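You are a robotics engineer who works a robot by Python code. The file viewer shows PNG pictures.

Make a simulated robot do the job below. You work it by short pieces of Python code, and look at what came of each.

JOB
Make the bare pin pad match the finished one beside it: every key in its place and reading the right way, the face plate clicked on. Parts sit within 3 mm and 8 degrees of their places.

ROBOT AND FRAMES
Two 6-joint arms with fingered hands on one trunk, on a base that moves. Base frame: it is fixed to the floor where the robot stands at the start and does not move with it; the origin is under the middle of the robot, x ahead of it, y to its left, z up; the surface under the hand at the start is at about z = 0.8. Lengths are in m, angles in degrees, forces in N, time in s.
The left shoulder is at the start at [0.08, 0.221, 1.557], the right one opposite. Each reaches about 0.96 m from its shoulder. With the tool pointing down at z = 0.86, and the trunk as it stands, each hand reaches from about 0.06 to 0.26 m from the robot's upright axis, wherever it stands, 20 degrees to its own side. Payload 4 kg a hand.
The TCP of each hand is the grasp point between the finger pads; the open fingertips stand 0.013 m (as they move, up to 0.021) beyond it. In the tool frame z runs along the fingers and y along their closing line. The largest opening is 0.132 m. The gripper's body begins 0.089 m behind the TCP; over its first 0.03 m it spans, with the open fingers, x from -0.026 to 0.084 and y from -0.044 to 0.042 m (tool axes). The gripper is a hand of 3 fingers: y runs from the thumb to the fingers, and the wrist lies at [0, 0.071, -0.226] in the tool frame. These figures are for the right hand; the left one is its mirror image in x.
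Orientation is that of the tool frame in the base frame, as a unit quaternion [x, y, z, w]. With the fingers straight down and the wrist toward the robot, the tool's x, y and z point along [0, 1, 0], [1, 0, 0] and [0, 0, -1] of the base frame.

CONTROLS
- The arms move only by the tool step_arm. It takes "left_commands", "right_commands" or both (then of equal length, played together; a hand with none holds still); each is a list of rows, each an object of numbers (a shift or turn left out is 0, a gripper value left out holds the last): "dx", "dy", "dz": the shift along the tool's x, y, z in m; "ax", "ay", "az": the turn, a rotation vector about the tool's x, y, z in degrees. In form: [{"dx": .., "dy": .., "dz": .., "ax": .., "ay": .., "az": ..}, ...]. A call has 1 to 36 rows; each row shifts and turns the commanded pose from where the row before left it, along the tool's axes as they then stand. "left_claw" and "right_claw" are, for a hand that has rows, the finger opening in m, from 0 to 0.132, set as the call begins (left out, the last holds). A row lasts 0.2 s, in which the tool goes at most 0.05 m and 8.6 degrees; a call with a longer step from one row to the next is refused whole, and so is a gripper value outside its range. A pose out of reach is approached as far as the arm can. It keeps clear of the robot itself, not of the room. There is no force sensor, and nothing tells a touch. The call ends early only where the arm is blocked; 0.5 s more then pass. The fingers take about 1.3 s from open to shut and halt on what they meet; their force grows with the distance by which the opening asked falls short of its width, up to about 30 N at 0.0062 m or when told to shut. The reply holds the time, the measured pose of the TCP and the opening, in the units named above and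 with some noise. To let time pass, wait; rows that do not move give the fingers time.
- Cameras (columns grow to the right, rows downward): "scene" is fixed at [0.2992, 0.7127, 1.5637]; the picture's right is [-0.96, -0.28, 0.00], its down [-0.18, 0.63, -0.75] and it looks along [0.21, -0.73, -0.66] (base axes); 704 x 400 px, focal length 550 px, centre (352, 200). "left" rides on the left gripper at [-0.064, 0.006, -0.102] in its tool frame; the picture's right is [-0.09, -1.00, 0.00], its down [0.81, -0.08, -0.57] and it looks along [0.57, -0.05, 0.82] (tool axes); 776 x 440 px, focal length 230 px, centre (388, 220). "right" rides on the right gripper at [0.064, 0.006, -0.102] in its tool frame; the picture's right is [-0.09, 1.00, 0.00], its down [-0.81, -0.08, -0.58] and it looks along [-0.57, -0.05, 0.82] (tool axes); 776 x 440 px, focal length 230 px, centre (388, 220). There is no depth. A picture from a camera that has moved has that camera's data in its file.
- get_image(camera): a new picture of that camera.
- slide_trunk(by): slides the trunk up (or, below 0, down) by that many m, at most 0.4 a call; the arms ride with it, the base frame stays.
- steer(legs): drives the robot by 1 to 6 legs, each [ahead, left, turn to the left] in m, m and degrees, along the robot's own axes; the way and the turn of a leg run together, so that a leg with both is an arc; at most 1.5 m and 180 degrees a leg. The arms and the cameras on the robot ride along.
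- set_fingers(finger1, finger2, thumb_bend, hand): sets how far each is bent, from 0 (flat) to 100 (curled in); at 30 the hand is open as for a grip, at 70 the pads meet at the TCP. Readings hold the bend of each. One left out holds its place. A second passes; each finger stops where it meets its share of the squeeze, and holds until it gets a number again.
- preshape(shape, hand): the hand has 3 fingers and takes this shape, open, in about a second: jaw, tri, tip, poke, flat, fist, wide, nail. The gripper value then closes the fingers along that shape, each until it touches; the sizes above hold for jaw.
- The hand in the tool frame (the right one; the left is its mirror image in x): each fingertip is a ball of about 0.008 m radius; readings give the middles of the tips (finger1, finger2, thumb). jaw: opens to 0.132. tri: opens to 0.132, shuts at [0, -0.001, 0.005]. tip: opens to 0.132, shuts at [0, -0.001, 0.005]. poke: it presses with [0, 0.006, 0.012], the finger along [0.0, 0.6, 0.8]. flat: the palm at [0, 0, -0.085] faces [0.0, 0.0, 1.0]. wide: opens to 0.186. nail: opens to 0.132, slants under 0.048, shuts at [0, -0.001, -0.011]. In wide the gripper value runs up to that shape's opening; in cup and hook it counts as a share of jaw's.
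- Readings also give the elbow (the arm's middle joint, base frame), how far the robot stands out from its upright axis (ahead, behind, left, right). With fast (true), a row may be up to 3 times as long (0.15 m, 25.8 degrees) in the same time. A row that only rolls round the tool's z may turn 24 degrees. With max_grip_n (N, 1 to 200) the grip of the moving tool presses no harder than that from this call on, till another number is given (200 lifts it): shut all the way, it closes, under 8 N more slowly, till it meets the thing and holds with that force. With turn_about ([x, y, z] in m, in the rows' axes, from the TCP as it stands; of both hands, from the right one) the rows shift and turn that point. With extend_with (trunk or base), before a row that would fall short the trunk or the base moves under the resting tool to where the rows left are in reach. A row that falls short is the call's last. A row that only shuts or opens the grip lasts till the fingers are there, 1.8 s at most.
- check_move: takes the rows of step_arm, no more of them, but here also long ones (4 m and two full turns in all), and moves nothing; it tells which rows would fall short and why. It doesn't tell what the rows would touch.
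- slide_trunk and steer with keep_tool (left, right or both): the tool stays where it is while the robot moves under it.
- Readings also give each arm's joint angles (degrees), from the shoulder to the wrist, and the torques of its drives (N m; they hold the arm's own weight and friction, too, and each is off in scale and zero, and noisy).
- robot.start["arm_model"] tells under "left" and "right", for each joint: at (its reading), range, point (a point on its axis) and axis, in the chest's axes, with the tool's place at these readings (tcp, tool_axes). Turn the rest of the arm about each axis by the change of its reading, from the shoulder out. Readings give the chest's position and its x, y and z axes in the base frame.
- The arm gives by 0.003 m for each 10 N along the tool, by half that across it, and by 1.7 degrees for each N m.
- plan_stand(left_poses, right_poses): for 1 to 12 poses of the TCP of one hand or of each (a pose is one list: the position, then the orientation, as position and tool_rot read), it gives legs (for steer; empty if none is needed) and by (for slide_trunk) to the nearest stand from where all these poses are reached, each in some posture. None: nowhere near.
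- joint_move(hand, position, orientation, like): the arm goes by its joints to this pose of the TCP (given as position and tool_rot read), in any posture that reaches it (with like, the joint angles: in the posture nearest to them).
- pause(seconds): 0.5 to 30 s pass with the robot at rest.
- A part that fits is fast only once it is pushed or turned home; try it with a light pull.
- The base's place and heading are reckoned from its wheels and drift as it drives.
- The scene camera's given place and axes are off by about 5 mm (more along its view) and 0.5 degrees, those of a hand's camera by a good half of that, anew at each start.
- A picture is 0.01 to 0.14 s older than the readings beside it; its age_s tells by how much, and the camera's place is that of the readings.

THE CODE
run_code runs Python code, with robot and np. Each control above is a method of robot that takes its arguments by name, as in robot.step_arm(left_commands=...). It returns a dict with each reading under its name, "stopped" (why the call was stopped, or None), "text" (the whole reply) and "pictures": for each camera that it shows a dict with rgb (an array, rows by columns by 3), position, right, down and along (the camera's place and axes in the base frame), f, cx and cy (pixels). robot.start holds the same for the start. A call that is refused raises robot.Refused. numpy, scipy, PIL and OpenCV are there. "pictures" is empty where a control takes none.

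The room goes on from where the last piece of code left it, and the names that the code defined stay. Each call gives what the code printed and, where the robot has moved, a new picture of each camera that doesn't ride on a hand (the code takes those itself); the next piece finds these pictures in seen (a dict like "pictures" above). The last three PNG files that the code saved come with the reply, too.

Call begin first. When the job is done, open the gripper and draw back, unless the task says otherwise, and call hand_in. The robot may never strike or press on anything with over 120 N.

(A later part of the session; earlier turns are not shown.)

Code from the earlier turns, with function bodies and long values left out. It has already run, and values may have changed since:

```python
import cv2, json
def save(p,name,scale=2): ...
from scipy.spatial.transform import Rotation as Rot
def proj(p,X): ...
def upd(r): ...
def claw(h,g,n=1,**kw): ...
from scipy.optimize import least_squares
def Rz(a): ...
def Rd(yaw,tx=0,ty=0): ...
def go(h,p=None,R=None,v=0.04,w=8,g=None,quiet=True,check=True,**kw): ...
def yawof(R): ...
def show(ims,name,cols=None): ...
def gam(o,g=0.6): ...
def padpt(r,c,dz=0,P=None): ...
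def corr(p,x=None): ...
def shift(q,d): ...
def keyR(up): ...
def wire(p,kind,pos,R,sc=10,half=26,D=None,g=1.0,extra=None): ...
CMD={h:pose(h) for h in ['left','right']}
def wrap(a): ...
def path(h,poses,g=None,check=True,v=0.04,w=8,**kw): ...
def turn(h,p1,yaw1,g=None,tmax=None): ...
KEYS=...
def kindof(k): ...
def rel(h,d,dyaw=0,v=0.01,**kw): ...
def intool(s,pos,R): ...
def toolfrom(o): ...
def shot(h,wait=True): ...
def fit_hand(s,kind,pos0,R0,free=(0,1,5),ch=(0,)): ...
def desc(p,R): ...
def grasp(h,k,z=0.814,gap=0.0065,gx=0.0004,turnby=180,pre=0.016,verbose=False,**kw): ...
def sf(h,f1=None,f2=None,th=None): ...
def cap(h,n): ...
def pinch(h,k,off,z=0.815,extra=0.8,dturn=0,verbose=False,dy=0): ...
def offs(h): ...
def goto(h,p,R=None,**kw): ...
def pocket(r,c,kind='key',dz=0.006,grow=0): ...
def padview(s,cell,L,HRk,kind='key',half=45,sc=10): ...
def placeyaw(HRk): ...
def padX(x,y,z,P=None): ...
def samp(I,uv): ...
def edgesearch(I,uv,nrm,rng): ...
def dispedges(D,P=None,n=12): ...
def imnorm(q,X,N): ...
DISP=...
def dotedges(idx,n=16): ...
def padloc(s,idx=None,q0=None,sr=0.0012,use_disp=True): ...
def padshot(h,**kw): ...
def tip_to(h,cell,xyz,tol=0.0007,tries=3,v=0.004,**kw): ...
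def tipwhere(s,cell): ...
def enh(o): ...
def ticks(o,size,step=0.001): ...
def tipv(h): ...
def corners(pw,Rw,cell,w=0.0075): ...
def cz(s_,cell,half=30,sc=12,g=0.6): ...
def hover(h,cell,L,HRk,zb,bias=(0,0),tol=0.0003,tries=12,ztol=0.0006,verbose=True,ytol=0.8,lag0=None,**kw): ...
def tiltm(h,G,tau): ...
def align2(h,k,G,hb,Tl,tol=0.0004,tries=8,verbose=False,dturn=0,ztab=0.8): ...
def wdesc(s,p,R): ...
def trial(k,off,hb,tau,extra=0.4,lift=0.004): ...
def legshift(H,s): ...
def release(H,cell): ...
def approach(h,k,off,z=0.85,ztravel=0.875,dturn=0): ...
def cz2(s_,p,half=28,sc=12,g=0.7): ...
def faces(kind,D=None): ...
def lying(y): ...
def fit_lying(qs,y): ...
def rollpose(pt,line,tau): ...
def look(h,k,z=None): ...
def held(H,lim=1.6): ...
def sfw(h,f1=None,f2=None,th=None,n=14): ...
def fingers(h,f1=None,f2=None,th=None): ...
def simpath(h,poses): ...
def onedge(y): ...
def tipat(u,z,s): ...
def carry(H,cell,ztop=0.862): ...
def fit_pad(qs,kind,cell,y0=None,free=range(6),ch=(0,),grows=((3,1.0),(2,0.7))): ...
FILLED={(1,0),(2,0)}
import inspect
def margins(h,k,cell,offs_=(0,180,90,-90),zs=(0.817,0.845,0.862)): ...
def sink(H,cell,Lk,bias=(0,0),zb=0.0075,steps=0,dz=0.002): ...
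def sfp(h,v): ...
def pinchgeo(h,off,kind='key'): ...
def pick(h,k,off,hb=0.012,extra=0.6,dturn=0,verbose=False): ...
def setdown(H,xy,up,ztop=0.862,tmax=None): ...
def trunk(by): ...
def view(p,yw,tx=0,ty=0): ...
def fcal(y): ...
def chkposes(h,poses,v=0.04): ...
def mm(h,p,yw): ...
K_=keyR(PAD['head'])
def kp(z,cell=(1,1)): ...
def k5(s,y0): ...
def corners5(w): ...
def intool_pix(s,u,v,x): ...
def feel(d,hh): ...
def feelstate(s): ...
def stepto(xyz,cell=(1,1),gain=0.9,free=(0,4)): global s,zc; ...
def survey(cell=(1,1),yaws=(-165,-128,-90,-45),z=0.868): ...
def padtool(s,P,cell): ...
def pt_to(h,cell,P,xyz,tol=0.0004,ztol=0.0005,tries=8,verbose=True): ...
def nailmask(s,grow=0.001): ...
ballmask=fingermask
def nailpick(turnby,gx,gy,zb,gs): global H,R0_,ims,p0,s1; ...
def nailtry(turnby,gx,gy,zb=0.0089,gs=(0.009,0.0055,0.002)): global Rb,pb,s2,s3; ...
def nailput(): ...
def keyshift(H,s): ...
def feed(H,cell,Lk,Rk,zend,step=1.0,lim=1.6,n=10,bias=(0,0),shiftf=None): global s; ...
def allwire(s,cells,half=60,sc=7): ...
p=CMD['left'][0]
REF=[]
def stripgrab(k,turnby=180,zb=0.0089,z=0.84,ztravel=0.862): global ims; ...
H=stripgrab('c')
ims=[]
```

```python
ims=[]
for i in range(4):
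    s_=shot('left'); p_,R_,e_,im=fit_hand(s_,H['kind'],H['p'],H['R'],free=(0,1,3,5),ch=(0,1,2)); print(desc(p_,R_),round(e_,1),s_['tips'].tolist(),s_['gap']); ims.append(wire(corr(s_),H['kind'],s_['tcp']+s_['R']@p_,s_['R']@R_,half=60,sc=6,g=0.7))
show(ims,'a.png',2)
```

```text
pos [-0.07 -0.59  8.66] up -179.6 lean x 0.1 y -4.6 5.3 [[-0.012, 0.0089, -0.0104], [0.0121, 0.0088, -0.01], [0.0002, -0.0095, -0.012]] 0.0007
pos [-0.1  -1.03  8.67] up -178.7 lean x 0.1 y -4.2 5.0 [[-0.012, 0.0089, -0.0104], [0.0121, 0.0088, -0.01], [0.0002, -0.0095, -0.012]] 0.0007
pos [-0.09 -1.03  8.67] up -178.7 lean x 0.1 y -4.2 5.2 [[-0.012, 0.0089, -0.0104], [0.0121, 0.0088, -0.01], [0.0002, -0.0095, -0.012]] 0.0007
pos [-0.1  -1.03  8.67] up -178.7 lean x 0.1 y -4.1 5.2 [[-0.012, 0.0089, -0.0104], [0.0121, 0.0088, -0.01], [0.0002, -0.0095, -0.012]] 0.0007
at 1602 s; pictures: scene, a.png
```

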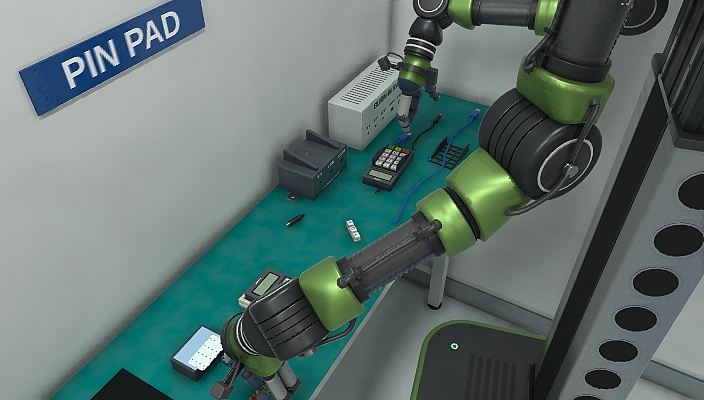

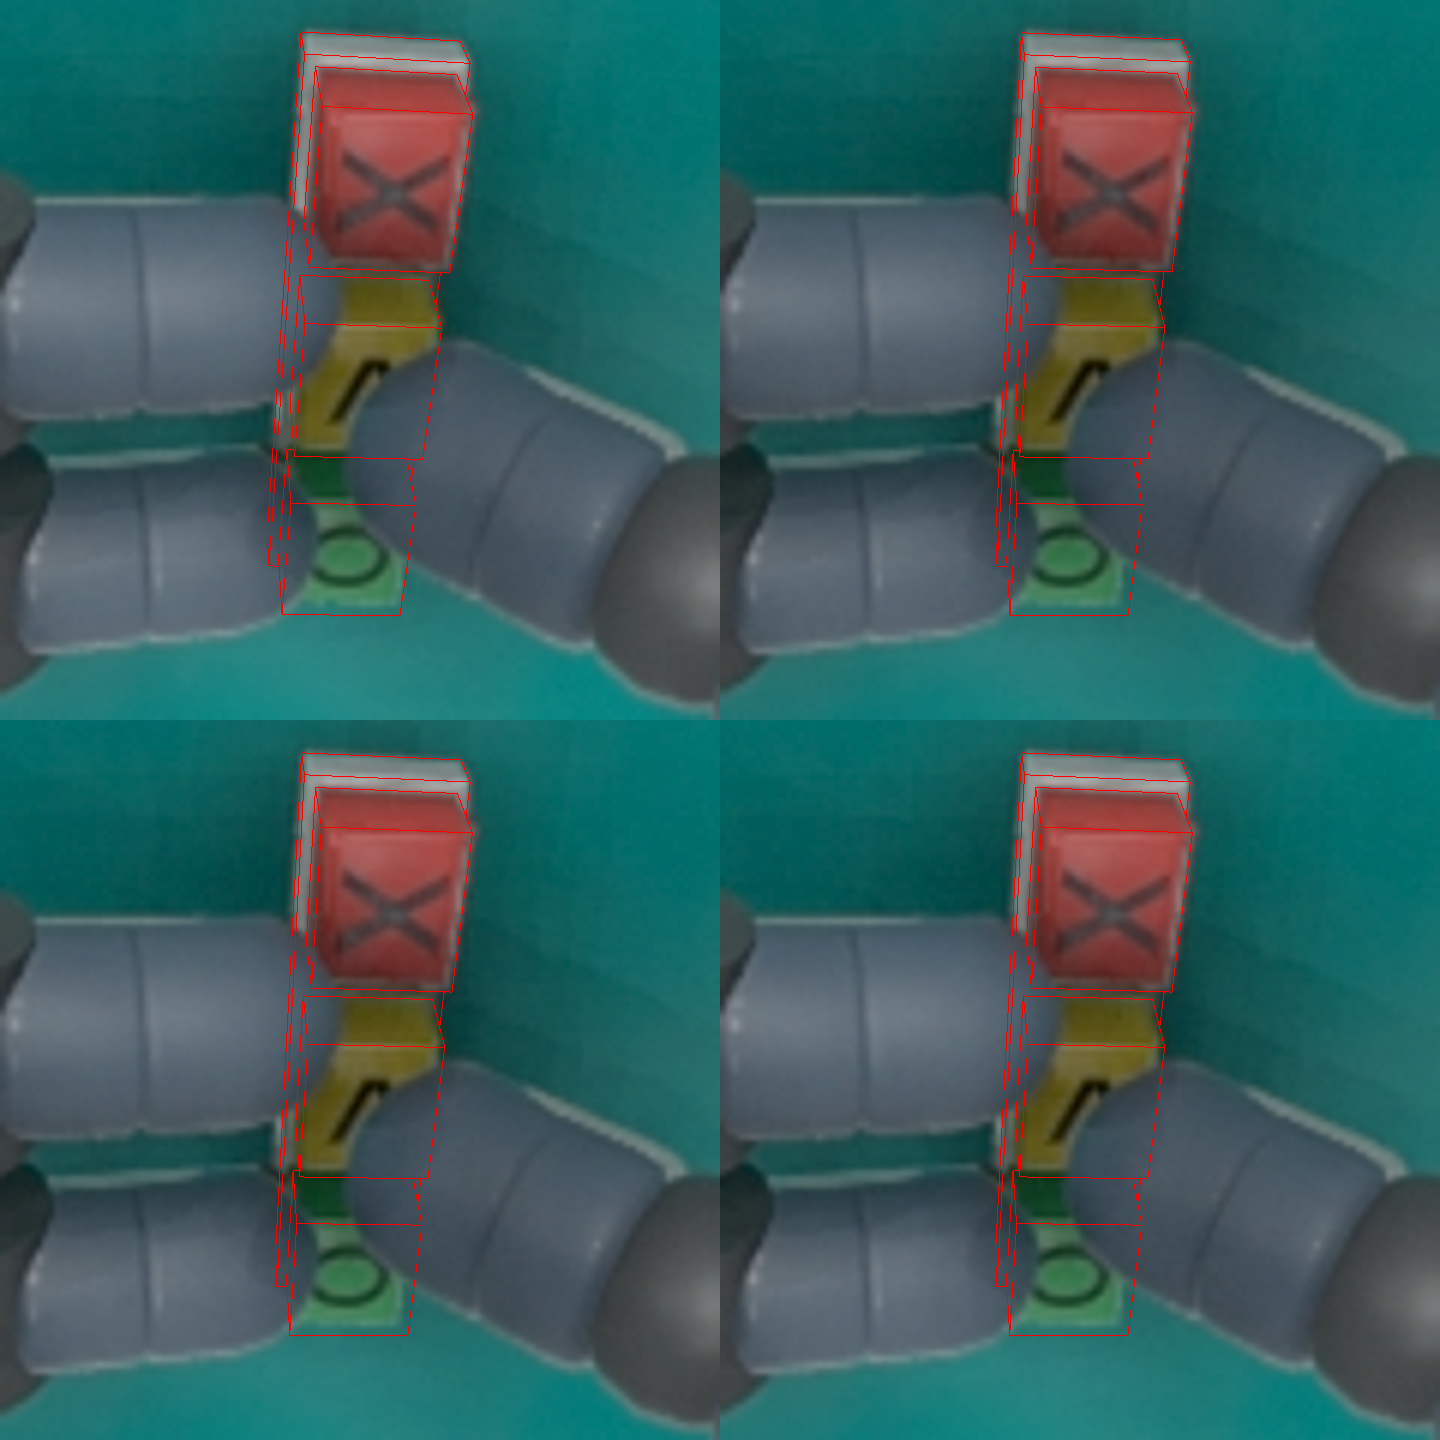

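```python
def bandp(s_):
    I=np.log(s_['rgb'].astype(np.float32)+12); I=cv2.GaussianBlur(I,(0,0),0.6); return I-cv2.GaussianBlur(I,(0,0),2.0)
def strip_pts(sx=-1):
    P=[[x0+a,b_,0.013] for x0 in (-0.018,0,0.018) for a in np.arange(-0.0068,0.00681,0.0004) for b_ in np.arange(-0.0060,0.00601,0.0004)]
    P+=[[sx*0.02545,b_,c_] for b_ in np.arange(-0.0070,0.00701,0.0004) for c_ in np.arange(-0.0008,0.0051,0.0004)]
    return np.array(P)
def track(s0,p0,R0,s,pi,Ri,P,free=range(6),maskf=None):
    maskf=maskf or (lambda s_:nailmask(s_,0.0012))
    uv0=proj(corr(s0),s0['tcp']+(p0+P@R0.T)@s0['R'].T); A,B=bandp(s0),bandp(s); q=corr(s); free=list(free)
    def mk(y):
        z=np.zeros(6); z[free]=y; R=Rot.from_rotvec(np.radians(z[3:])).as_matrix()@Ri; piv=np.array([0,0,0.009]); return pi+z[:3]/1000+Ri@piv-R@piv,R
    def uvs(y): p,R=mk(y); return proj(q,s['tcp']+(p+P@R.T)@s['R'].T)
    y=np.zeros(len(free))
    for it in range(2):
        ok=(samp(maskf(s).astype(np.float32),uvs(y))<0.05)&(samp(maskf(s0).astype(np.float32),uv0)<0.05)
        a=np.stack([samp(A[...,c],uv0[ok]) for c in range(3)]).ravel()
        def f(y):
            u=uvs(y)[ok]; b=np.stack([samp(B[...,c],u) for c in range(3)]).ravel(); return b*np.linalg.norm(a)/np.linalg.norm(b)-a
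        r=least_squares(f,y,diff_step=None,jac=lambda y:np.array([(f(y+d)-f(y-d))/0.2 for d in np.eye(len(y))*0.1]).T,loss='soft_l1',f_scale=0.04); y=r.x
    p,R=mk(y); return p,R,1-0.5*(r.fun@r.fun)/(a@a)
s_=shot('left')
print(H.keys())
```

```text
dict_keys(['k', 'kind', 'p', 'R', 's', 'h', 'p0', 'R0', 's2', 'p3', 'R3'])
at 1602 s; pictures: scene
```

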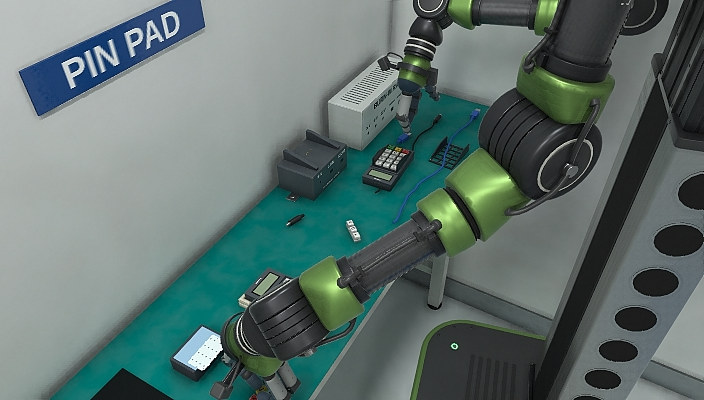

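```python
def stripgrip(k,turnby=180,zb=0.0089,tilt=0,gy=-0.0012):
    global ims
    Tl=Rot.from_rotvec([np.radians(tilt),0,0]).as_matrix()
    s,x=align2('left',k,dict(turnby=turnby,gx=0.0,gy=gy),zb-0.0057,Tl,verbose=False)
    p0,R0=intool(s,np.array([x[0],x[1],x[3]]),keyR(x[2])); print(desc(p0,R0)); kind=kindof(k); P=strip_pts(-1 if turnby==180 else 1)
    W=lambda s_,p,R:wire(corr(s_),kind,s_['tcp']+s_['R']@p,s_['R']@R,half=60,sc=5,g=0.7)
    ims=[W(s,p0,R0)]
    for g_ in (0.009,0.0052,0.0015): claw('left',g_,8,max_grip_n=3)
    upd(robot.pause(seconds=2)); s2=shot('left'); pb,Rb,c=track(s,p0,R0,s2,p0,R0,P); print('closed',s2['gap'],desc(pb,Rb),round(c,2)); ims.append(W(s2,pb,Rb))
    rel('left',[0,0,0.005],v=0.003); upd(robot.pause(seconds=1)); s3=shot('left'); pc_,Rc,c=track(s,p0,R0,s3,pb,Rb,P); print('lifted',desc(pc_,Rc),round(c,2)); ims.append(W(s3,pc_,Rc))
    return dict(k=k,kind=kind,p=pc_,R=Rc,s=s3,h='left',p0=p0,R0=R0,s0=s,P=P)
def stripput(k):
    rel('left',[0,0,-0.0045],v=0.003); claw('left',0.008,6); claw('left',0.018,6); rel('left',[0,0,0.002],v=0.004)
    s,x,e,im=look('left',k); print(x,e); KEYS[k]=list(x[:3])
stripput('c'); H=stripgrip('c'); show(ims,'a.png')
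```

```text
left at [0.5448 0.3338 0.8103] err mm [ 3.1 -1.4  2. ] deg [-0.29 -0.37 -0.15] q [37.9, 2.0, 0.0, 64.4, 43.9, -48.7, 102.2] gap 0.0013
[  0.5452   0.3336 -15.3883   0.7993] 9.04474463694839
left at [0.5443 0.3353 0.8094] err mm [3.  0.6 1.5] deg [-0.29 -0.37 -0.15] q [37.9, 2.0, 0.0, 64.3, 43.9, -48.7, 102.1] gap 0.0169
pos [-0.21 -1.48  9.35] up 179.6 lean x 0.2 y -0.5
closed 0.002 pos [-0.18 -1.02  9.49] up 179.1 lean x 0.3 y -2.2 0.94
lifted pos [-0.05 -0.67  9.73] up 179.4 lean x -0.7 y -3.3 0.93
at 1623 s; pictures: scene, a.png
```

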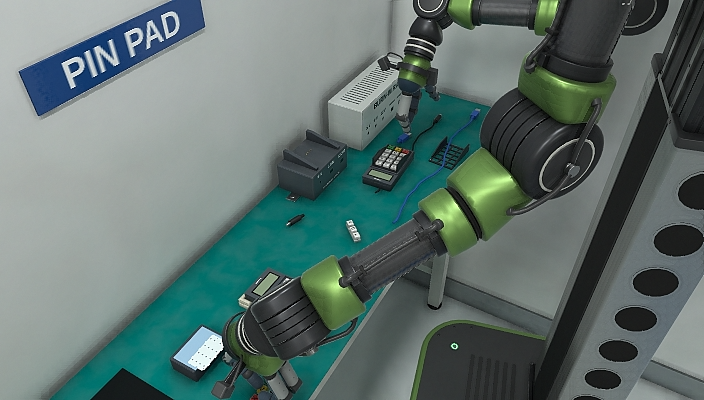

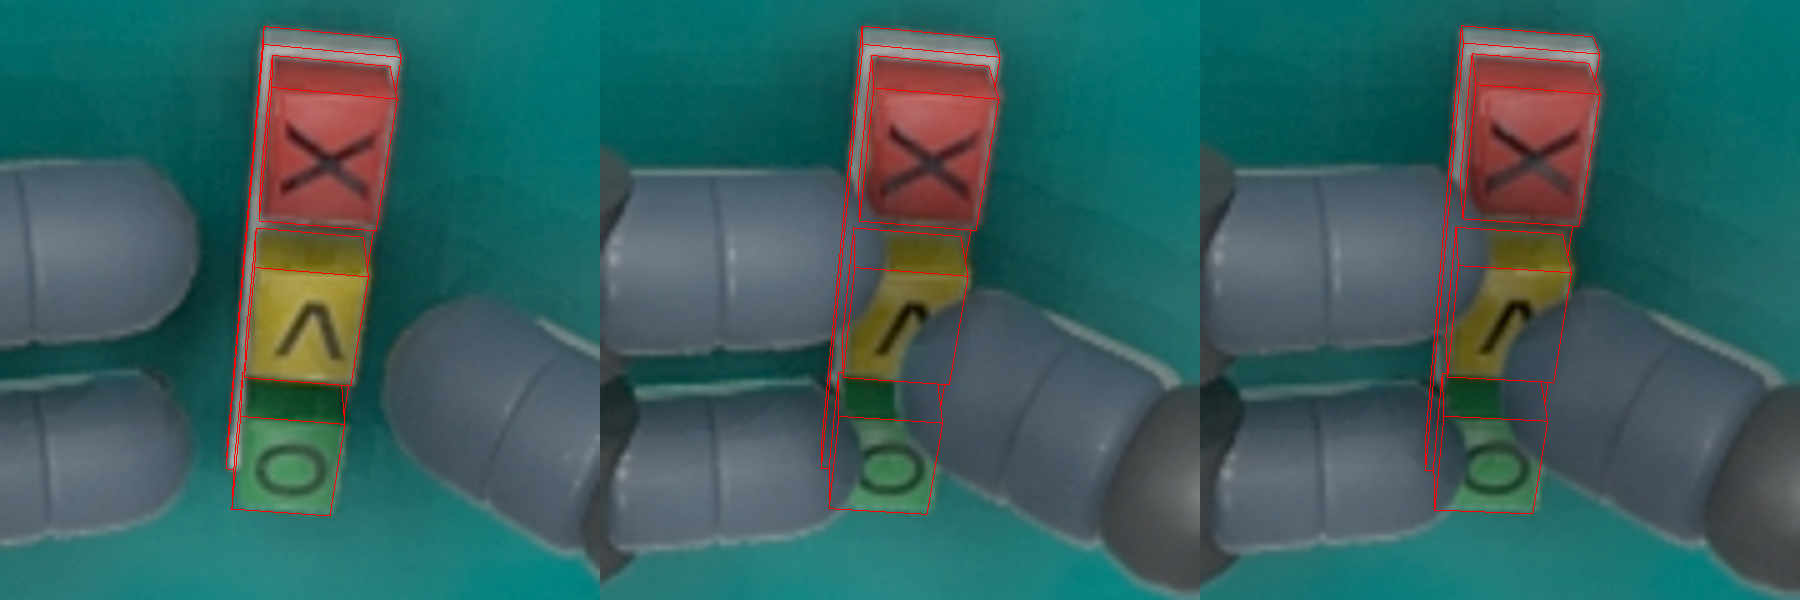

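```python
def retrack(H,s,verbose=True):
    p,R,c=track(H['s0'],H['p0'],H['R0'],s,H['p'],H['R'],H['P'])
    if verbose: print('  in hand',desc(p,R),round(c,2))
    return p,R,c
def stripcarry(H,cell):
    p=CMD['left'][0]; go('left',[p[0],p[1],0.853],v=0.008); s=shot('left'); retrack(H,s)
    Rt=K_@H['R'].T; pt=padpt(*cell,0.022)-Rt@H['p']
    turn('left',pt,yawof(Rt)) if abs(wrap(yawof(Rt)-yawof(CMD['left'][1])))>20 else None
    path('left',[(pt,Rt)],v=0.015,w=4); s=shot('left'); p,R,c=retrack(H,s)
    assert c>0.75 and np.abs(p-H['p']).max()<0.001
    s=hover('left',cell,H['p'],H['R'],0.015,tol=0.0008,ztol=0.001,ytol=0.35); H['lag']=s['lag']
    s=hover('left',cell,H['p'],H['R'],0.008,tol=0.0003,lag0=H['lag'],ytol=0.35); print(s['ok']); retrack(H,s)
    print('strip turn in pad frame',np.degrees(Rot.from_matrix(K_.T@s['Rt']@H['R']).as_rotvec()).round(2))
    return s
s=stripcarry(H,(4,1))
show([padview(s,(4,1),H['p'],H['R'],kind=H['kind'],half=70,sc=7)],'a.png')
```

```text
in hand pos [-0.58 -0.56  9.02] up 179.5 lean x -0.1 y -3.5 0.87
  in hand pos [-0.36 -0.67  9.28] up 179.7 lean x -0.6 y -3.1 0.8
  hover right/up/z [ 2.21 -0.29 -7.77] yaw 0 lag 0.8 101 0.12 
  hover right/up/z [ 0.61 -0.26 -0.62] yaw 0 lag 1.4 106 0.12 
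  hover right/up/z [ 0.62 -0.19 -7.65] yaw 0 lag 1.4 106 0.12 
  hover right/up/z [ 0.28 -1.15 -0.51] yaw 0 lag 1.9 107 0.08 
  hover right/up/z [-1.01 -1.19 -0.13] yaw 0 lag 1.9 104 0.12 
  hover right/up/z [-0.32  1.14  0.08] yaw 0 lag 1.8 108 0.09 
  hover right/up/z [-1.12 -0.12 -0.1 ] yaw 0 lag 2.0 105 0.13 
  hover right/up/z [ 0.08 -0.26  0.08] yaw 0 lag 1.9 107 0.1 
True
  in hand pos [ 0.19 -0.75  9.94] up 179.5 lean x -1.2 y -2.9 0.83
strip turn in pad frame [ 0.07 -0.04 -0.02]
at 1638 s; pictures: scene, a.png
```

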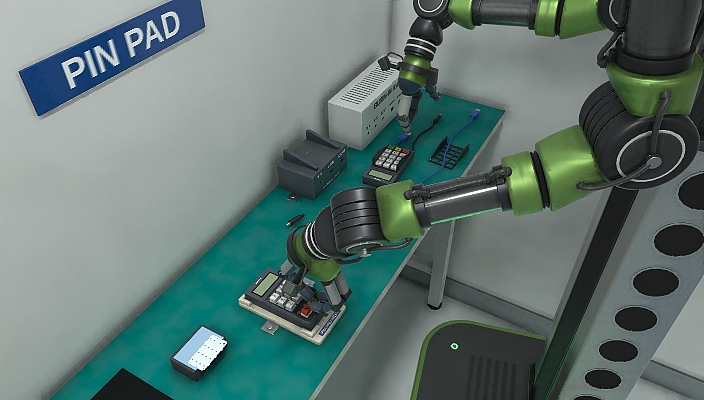

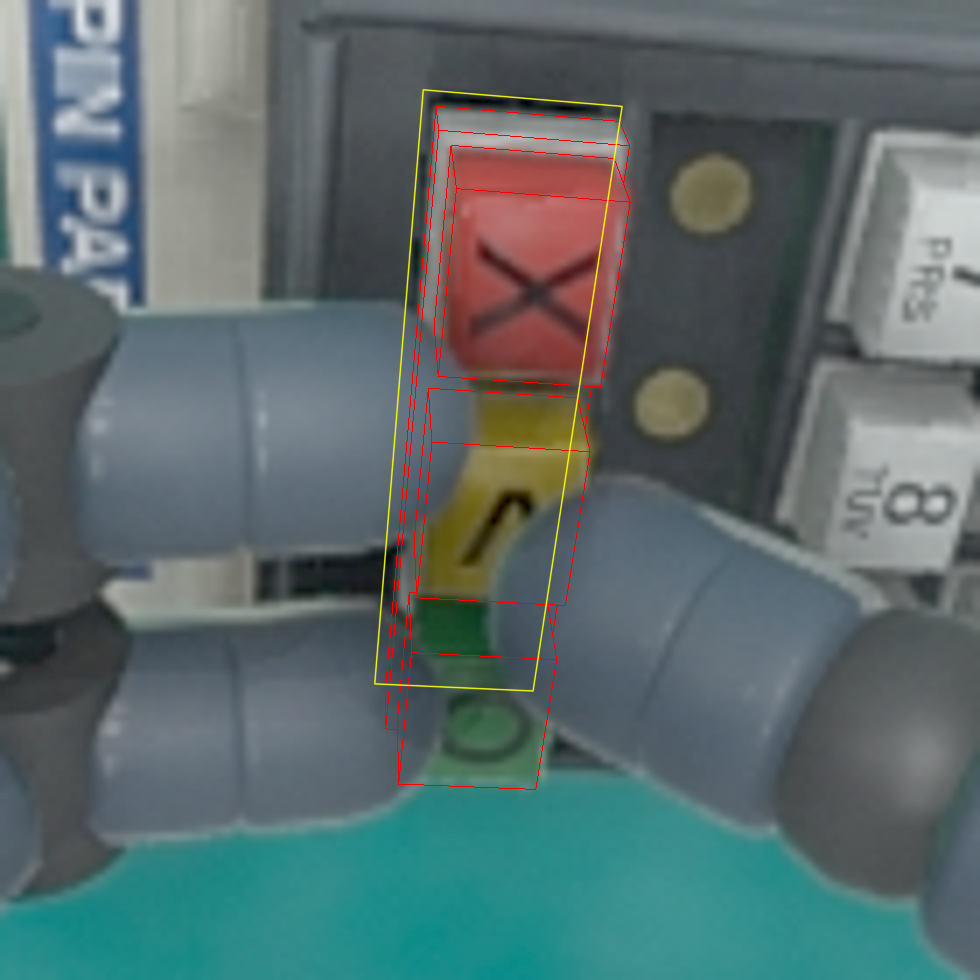

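```python
def partortho(s,p,R,z,sx=0.06,sy=0.02,N=1200,q=None):
    q=q or corr(s); res=sx/N; Ny=int(sy/res); a,b_=np.meshgrid((np.arange(N)-N/2+0.5)*res,-(np.arange(Ny)-Ny/2+0.5)*res)
    X=s['tcp']+(p+np.stack([a,b_,0*a+z],-1)@R.T)@s['R'].T; uv=(proj(q,X)-0.5).astype(np.float32); o=gam(cv2.remap(s['rgb'],uv[...,0],uv[...,1],cv2.INTER_CUBIC),0.8)
    for x0 in (-0.018,0,0.018):
        cv2.rectangle(o,(int(N/2+(x0-0.0065)/res),int(Ny/2-0.0055/res)),(int(N/2+(x0+0.0065)/res),int(Ny/2+0.0055/res)),(255,255,255),1); cv2.drawMarker(o,(int(N/2+x0/res),Ny//2),(0,255,255),cv2.MARKER_CROSS,30,1)
    return o
show([partortho(H['s0'],H['p0'],H['R0'],0.013),partortho(H['s'],H['p'],H['R'],0.013),partortho(s,H['p'],H['R'],0.013)],'a.png',1)
```

```text
at 1638 s; pictures: a.png
```

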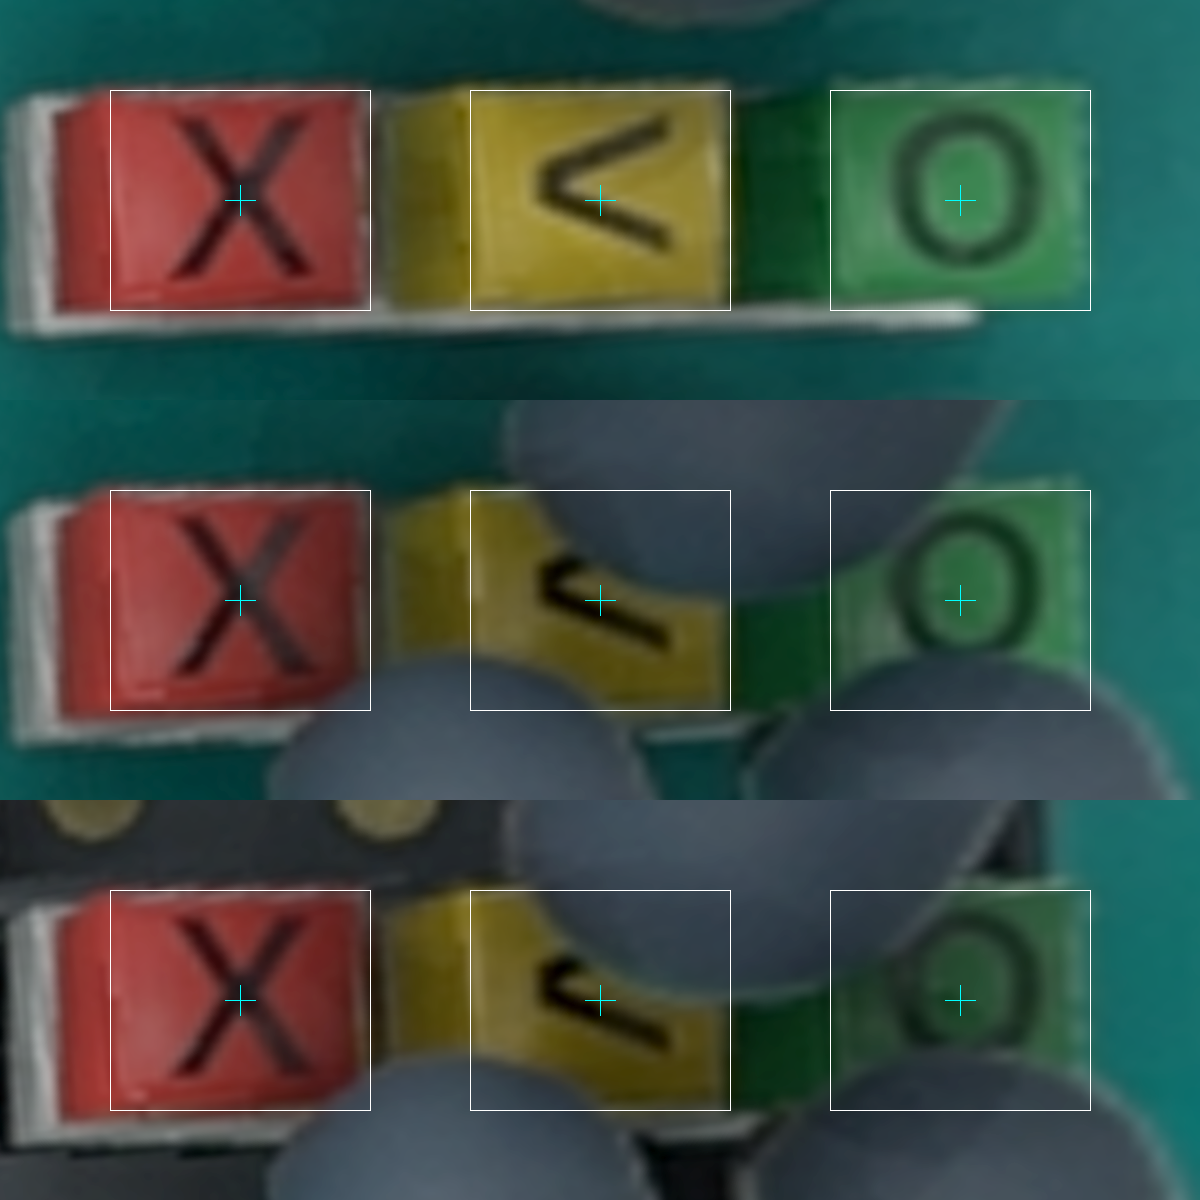

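```python
def fixpose(H,dx,dy,da):
    for a,b_ in (('p','R'),('p0','R0')): H[a]=H[a]+H[b_]@np.array([dx,dy,0])/1000; H[b_]=H[b_]@Rz(da)
fixpose(H,-0.1,0.33,0.65)
s=hover('left',(4,1),H['p'],H['R'],0.0075,tol=0.0003,lag0=0.0019,ytol=0.3); print(s['ok'],np.degrees(Rot.from_matrix(K_.T@s['Rt']@H['R']).as_rotvec()).round(2))
def stripshift(H,s):
    p,R,c=track(H['s'],H['p'],H['R'],s,H['p'],H['R'],H['P'],free=(0,1,3,5)); a=np.degrees(Rot.from_matrix(R@H['R'].T).as_rotvec())
    return np.r_[(p-H['p'])[:2]*1000,a[0]/5,a[2]].round(2),round(float(c),2)
H['s']=s
ok=feed(H,(4,1),H['p'],H['R'],1.5,shiftf=stripshift,lim=1.3); print(ok)
show([padview(s,(4,1),H['p'],H['R'],kind=H['kind'],half=70,sc=7)],'a.png')
```

```text
hover right/up/z [ 0.15 -0.59 -0.43] yaw -0.6 lag 1.9 107 0.1 
  hover right/up/z [-0.29 -0.3  -0.47] yaw 0 lag 2.3 111 0.09 
  hover right/up/z [ 0.3   0.35 -1.01] yaw 0 lag 3.2 108 0.08 
  hover right/up/z [ 0.43 -0.29  0.68] yaw 0 lag 2.2 105 0.11 
  hover right/up/z [ 0.43 -0.27  0.7 ] yaw 0 lag 1.7 104 0.11 
  hover right/up/z [ 0.12 -0.08  1.08] yaw 0 lag 0.9 105 0.1 
  hover right/up/z [-0.39  0.49 -0.37] yaw 0 lag 1.6 107 0.09 
  hover right/up/z [0.63 0.38 0.04] yaw 0 lag 1.4 104 0.09 
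  hover right/up/z [ 0.61  0.34 -0.02] yaw 0 lag 1.4 105 0.08 
  hover right/up/z [-0.4  -0.57  0.04] yaw 0 lag 1.4 108 0.08 
  hover right/up/z [0.15 0.25 0.62] yaw 0 lag 0.8 106 0.1 
  hover right/up/z [ 0.39 -0.49  0.04] yaw 0 lag 0.9 107 0.08 
False [-0.03 -0.01 -0.24]
[-0.06  0.3   6.91] shift [ 0.01 -0.    0.   -0.02] 0.99 lag 1.4 107
left at [0.5191 0.1773 0.8359] err mm [3.1 0.3 0.4] deg [ 0.01 -0.09 -0.26] q [13.4, -15.8, 0.0, 86.1, 33.7, -34.8, 129.7] gap 0.0018
[0.02 0.61 6.03] shift [ 0.03  0.03 -0.01  0.06] 0.98 lag 1.5 106
left at [0.5192 0.1773 0.8357] err mm [3.6 0.2 0.2] deg [ 0.01 -0.09 -0.26] q [13.4, -15.8, 0.0, 86.0, 33.7, -34.7, 129.7] gap 0.0018
[0.31 0.46 5.49] shift [ 0.04 -0.01  0.01  0.04] 0.98 lag 1.0 106
[ 0.3  -0.05  4.19] shift [ 0.04  0.22 -0.18  0.05] 0.93 lag 0.6 106
[ 0.28 -0.21  3.01] shift [ 0.02  0.38 -0.31 -0.08] 0.85 lag 0.5 104
[ 0.28 -0.2   2.57] shift [ 0.05  0.36 -0.29 -0.12] 0.84 lag 1.0 105
[ 0.31 -0.26  1.15] shift [ 0.1   0.37 -0.27 -0.16] 0.71 lag 0.6 106
True
at 1656 s; pictures: scene, a.png
```

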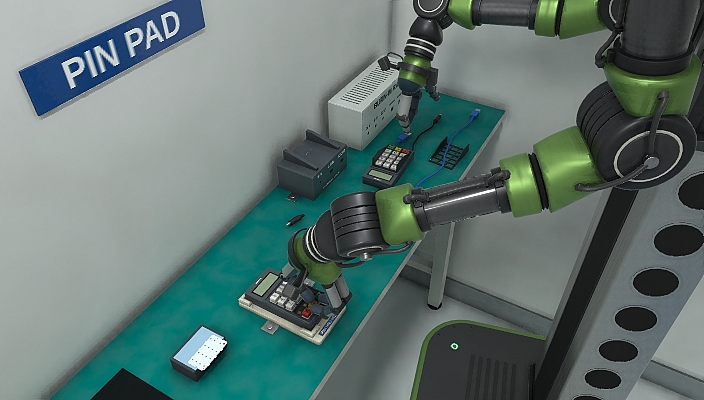

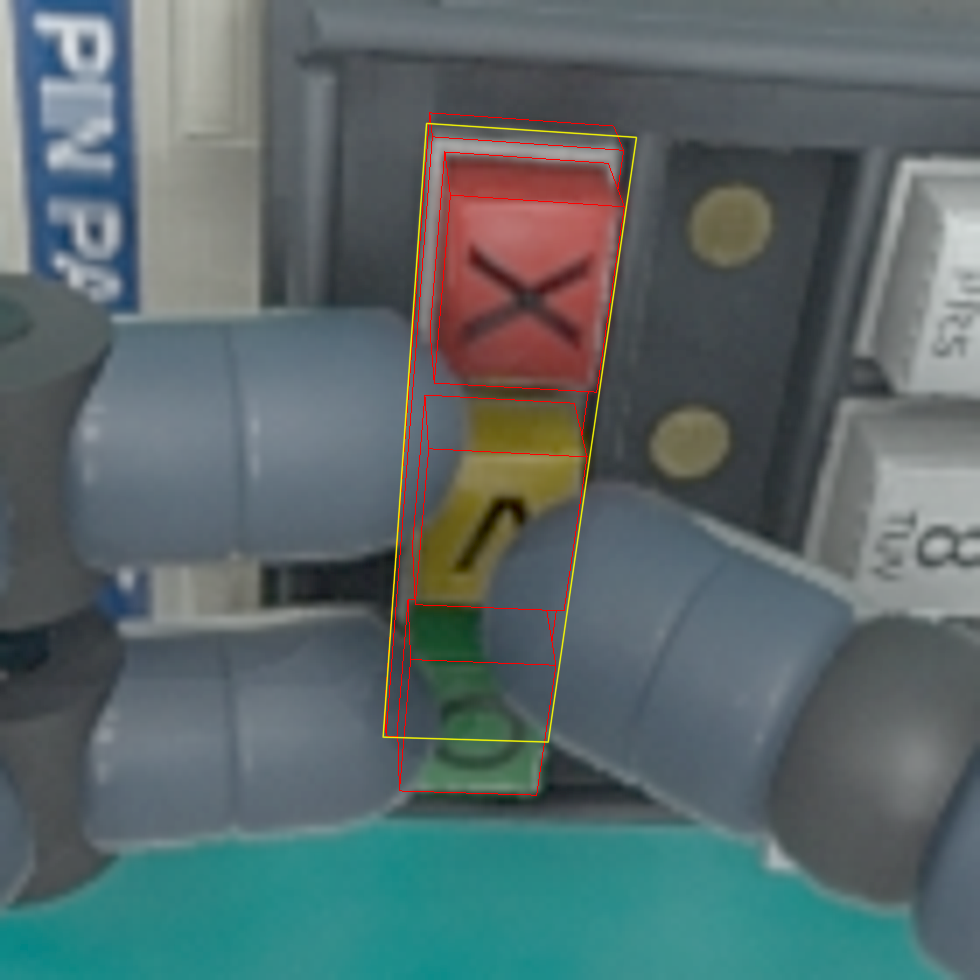

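```python
def striprelease(H,cell):
    claw('left',0.0075,8); upd(robot.pause(seconds=1)); s1=padshot('left')
    rel('left',[0,0,0.008],v=0.003); rel('left',[0,0,0.022],v=0.008); claw('left',0.02,8); s2=padshot('left')
    xh=CMD['left'][1][:,0]; rel('left',[xh[0]*0.025,xh[1]*0.025,0],v=0.015); s3=padshot('left')
    z,e,w=fit_pad([s2['o'],s3['o']],H['kind'],cell,free=(0,1,2,5),ch=(0,) if H['k']!='c' else (0,1,2)); print('seated? right/up/z',(z[:3]*1000).round(2),'turn',z[3:].round(1),round(e,1))
    return [wire(x_['o'],H['kind'],padpt(*cell),K_,half=60,sc=5,g=0.7) for x_ in (s1,s2,s3)]
for c in range(3): FILLED.add((4,c))
ims=striprelease(H,(4,1)); show(ims,'a.png')
```

```text
left at [0.519  0.1771 0.8642] err mm [ 3.2 -0.7  2.7] deg [ 0.08 -0.18 -0.09] q [13.2, -17.5, 0.0, 92.2, 30.4, -38.5, 134.0] gap 0.0071
seated? right/up/z [ 0.68  0.04 -0.49] turn [ 0.  0. -0.] 8.6
at 1666 s; pictures: scene, a.png
```

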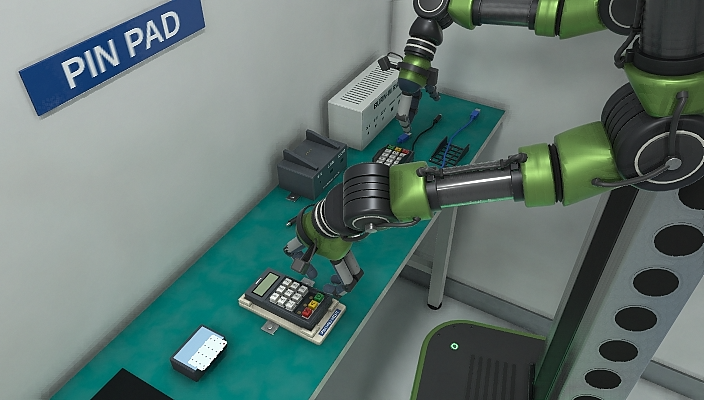

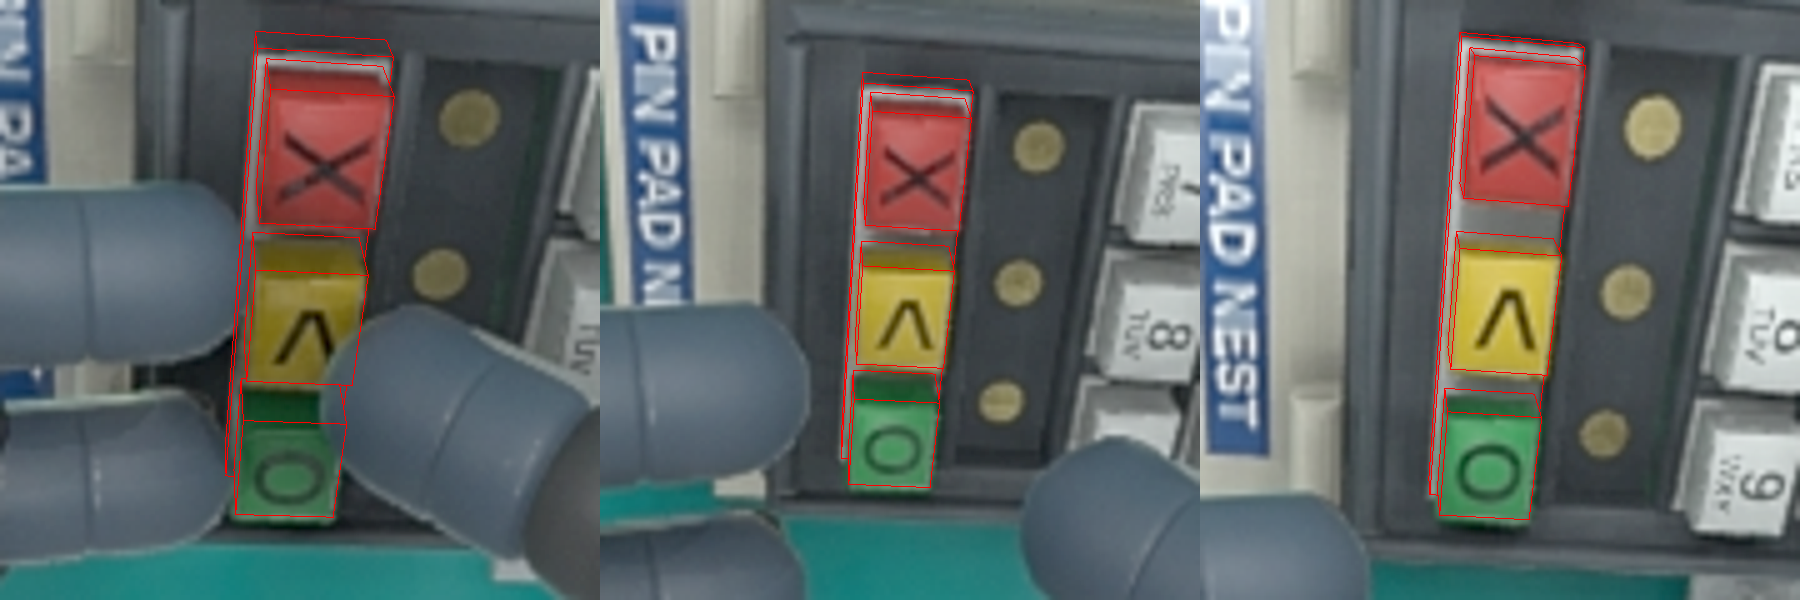

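```python
turn('left',[0.555,0.06,0.862],120)
turn('left',[0.55,0.02,0.838],60); turn('left',[0.55,0.02,0.838],-110)
x=KEYS['*']; turn('left',[x[0],x[1],0.838],x[2]+180)
s,x,e,im=look('left','*'); print(x,e); KEYS['*']=list(x[:3]); assert e<14
H=stripgrip('*',zb=0.0091); show(ims,'a.png')
show([partortho(H['s0'],H['p0'],H['R0'],0.013),partortho(H['s'],H['p'],H['R'],0.013)],'b.png',1)
```

```text
[ 0.5105 -0.0351 35.2335  0.7993] 6.3254637727278
left at [ 0.5123 -0.0352  0.8098] err mm [3.5 0.4 2.2] deg [ 0.    0.   -0.12] q [-40.2, -0.9, 0.0, 67.8, -44.2, -62.8, -85.2] gap 0.0199
pos [-0.13 -1.16  8.72] up -179.8 lean x 0.2 y 0.0
closed 0.0029 pos [-0.2  -1.4   9.18] up -179.9 lean x 0.2 y -3.2 0.96
lifted pos [ 0.06 -1.01  9.93] up 179.8 lean x -0.8 y -6.4 0.95
at 1694 s; pictures: scene, a.png, b.png
```

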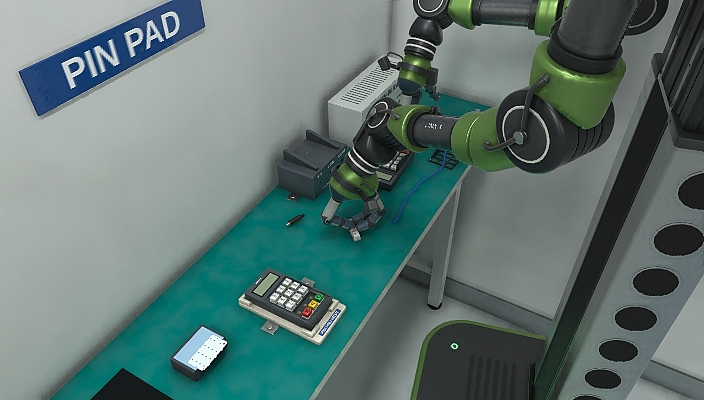

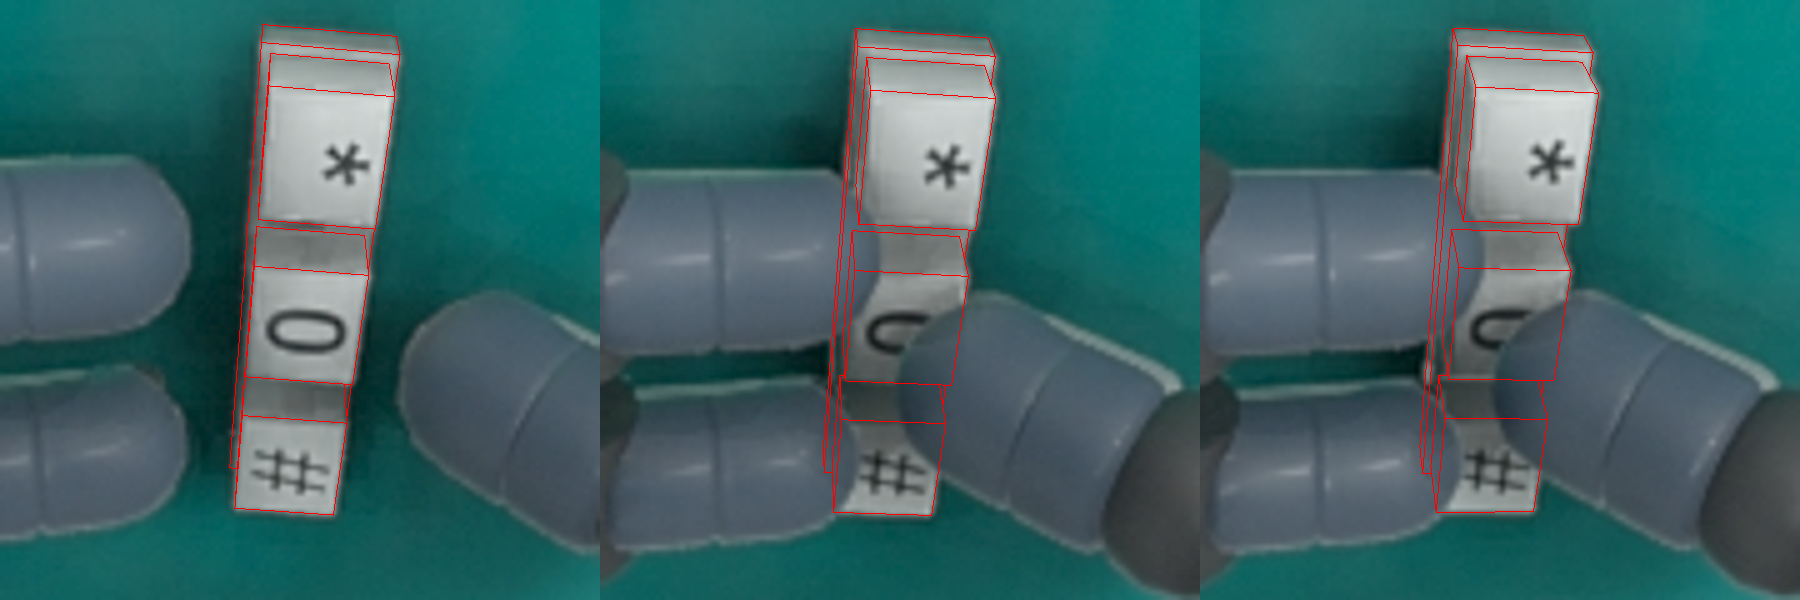

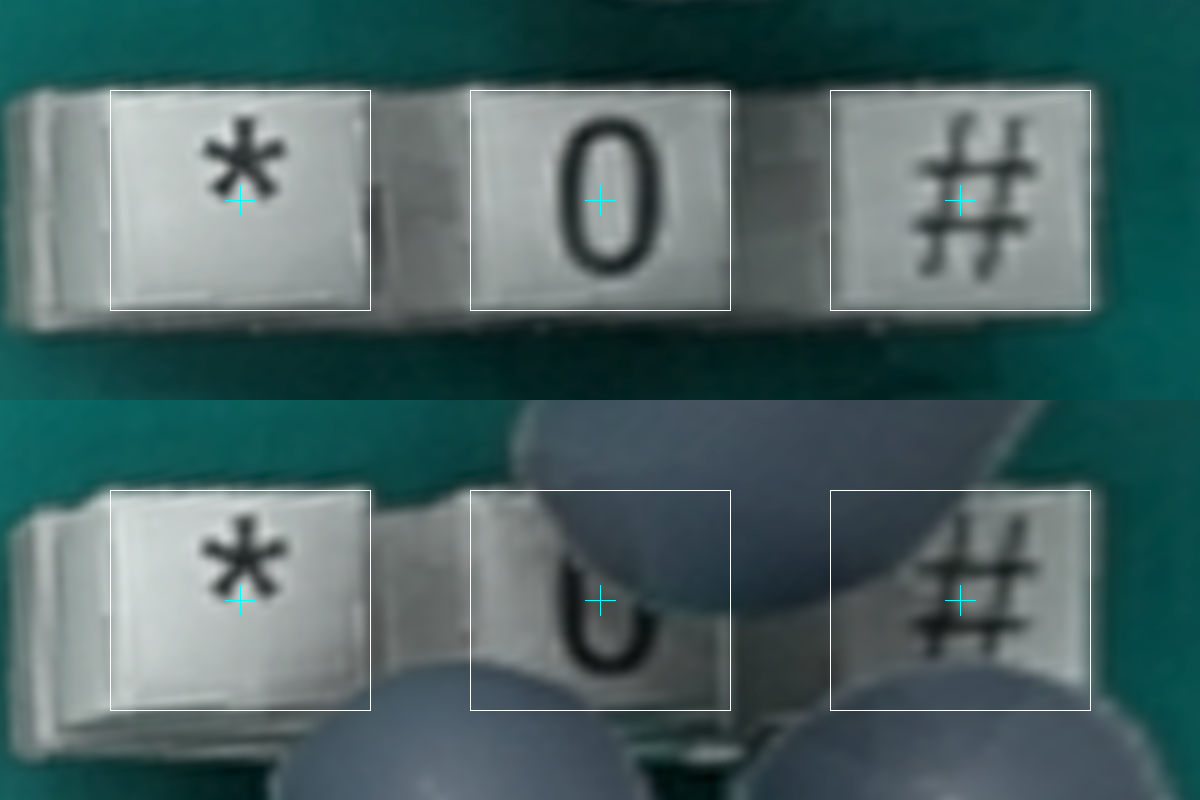

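```python
fixpose(H,0.0,0.1,0.1)
rel('left',[0,0,0.018],v=0.006); retrack(H,shot('left'))
turn('left',[0.55,0.03,0.834],-100,tmax=0); turn('left',[0.55,0.03,0.834],100,tmax=0); p,R,c=retrack(H,shot('left')); assert c>0.75
s=stripcarry(H,(3,1))
show([padview(s,(3,1),H['p'],H['R'],kind=H['kind'],half=70,sc=7)],'a.png'); show([partortho(s,H['p'],H['R'],0.013)],'b.png')
```

```text
in hand pos [-0.08 -1.14  9.78] up -180.0 lean x -0.6 y -6.2 0.92
  in hand pos [-0.37 -0.96  9.49] up -179.8 lean x -0.4 y -6.2 0.86
  in hand pos [-0.34 -0.98  9.49] up -179.8 lean x -0.5 y -6.1 0.84
  in hand pos [-0.3  -1.24 10.14] up -179.9 lean x 0.7 y -6.5 0.65
Traceback (most recent call last):
  File "code188", line 5, in <module>
    s=stripcarry(H,(3,1))
  File "code183", line 11, in stripcarry
    assert c>0.75 and np.abs(p-H['p']).max()<0.001
           ^^^^^^^^^^^^^^^^^^^^^^^^^^^^^^^^^^^^^^^
AssertionError
at 1711 s; pictures: scene
```

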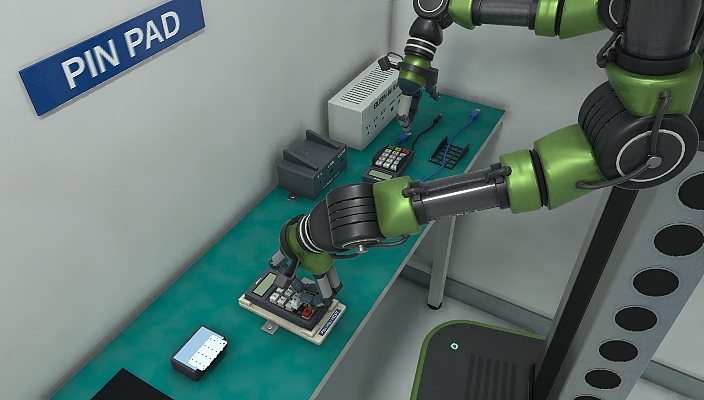

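```python
s=padshot('left'); im0=partortho(s,H['p'],H['R'],0.013)
H['p']=np.array([-0.00015,-0.00108,0.0097]); 
s=hover('left',(3,1),H['p'],H['R'],0.0155,tol=0.0008,ztol=0.001,ytol=0.35); H['lag']=s['lag']
s=hover('left',(3,1),H['p'],H['R'],0.008,tol=0.0003,lag0=H['lag'],ytol=0.3); print(s['ok'],np.degrees(Rot.from_matrix(K_.T@s['Rt']@H['R']).as_rotvec()).round(2))
show([padview(s,(3,1),H['p'],H['R'],kind=H['kind'],half=70,sc=7)],'a.png'); show([im0,partortho(s,H['p'],H['R'],0.013)],'b.png',1)
```

```text
hover right/up/z [ 3.42 -1.05 -7.28] yaw 0 lag 0.5 72 0.14 
  hover right/up/z [-0.4  -0.99 -1.27] yaw 0 lag 1.8 74 0.09 
  hover right/up/z [-0.73 -0.66  0.07] yaw 0 lag 1.7 72 0.13 
  hover right/up/z [-0.69 -0.7  -7.45] yaw 0 lag 1.7 72 0.11 
  hover right/up/z [0.55 0.76 0.54] yaw 0 lag 1.2 72 0.09 
  hover right/up/z [-0.04 -0.98 -0.7 ] yaw 0 lag 2.1 72 0.07 
left at [0.5338 0.1737 0.8402] err mm [3.5 0.3 3.3] deg [-0.24 -0.2   0.2 ] q [13.0, -15.3, 0.0, 85.1, 38.2, -32.1, 126.5] gap 0.001
  hover right/up/z [-0.07 -0.91 -0.66] yaw 0 lag 2.5 72 0.08 
  hover right/up/z [ 0.45 -0.47  0.43] yaw 0 lag 1.9 72 0.05 
left at [0.5325 0.1744 0.8384] err mm [3.2 1.1 1.7] deg [-0.24 -0.2   0.2 ] q [13.2, -15.3, 0.0, 85.0, 38.4, -32.1, 126.1] gap 0.001
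  hover right/up/z [ 0.47 -0.54  0.4 ] yaw 0 lag 1.6 72 0.05 
  hover right/up/z [-0.84  0.97  1.04] yaw 0 lag 0.7 72 0.07 
left at [0.5328 0.1738 0.84  ] err mm [3.2 0.3 2.3] deg [-0.24 -0.2   0.2 ] q [13.1, -15.4, 0.0, 85.4, 38.1, -32.2, 126.5] gap 0.0012
  hover right/up/z [-0.23  0.12 -1.37] yaw 0 lag 2.4 72 0.12 
left at [0.5328 0.1732 0.8393] err mm [ 3.  -0.5  2.9] deg [-0.24 -0.2   0.2 ] q [13.0, -15.3, 0.0, 85.0, 38.3, -32.0, 126.3] gap 0.0012
  hover right/up/z [-0.14 -0.63  0.39] yaw 0 lag 2.0 72 0.11 
  hover right/up/z [0.06 0.37 1.24] yaw 0 lag 0.9 72 0.09 
  hover right/up/z [-0.22  0.51  0.04] yaw 0 lag 0.8 72 0.08 
  hover right/up/z [-0.26  0.37  0.23] yaw 0 lag 0.6 72 0.08 
False [ 0.43 -0.08  0.08]
at 1729 s; pictures: scene, a.png, b.png
```

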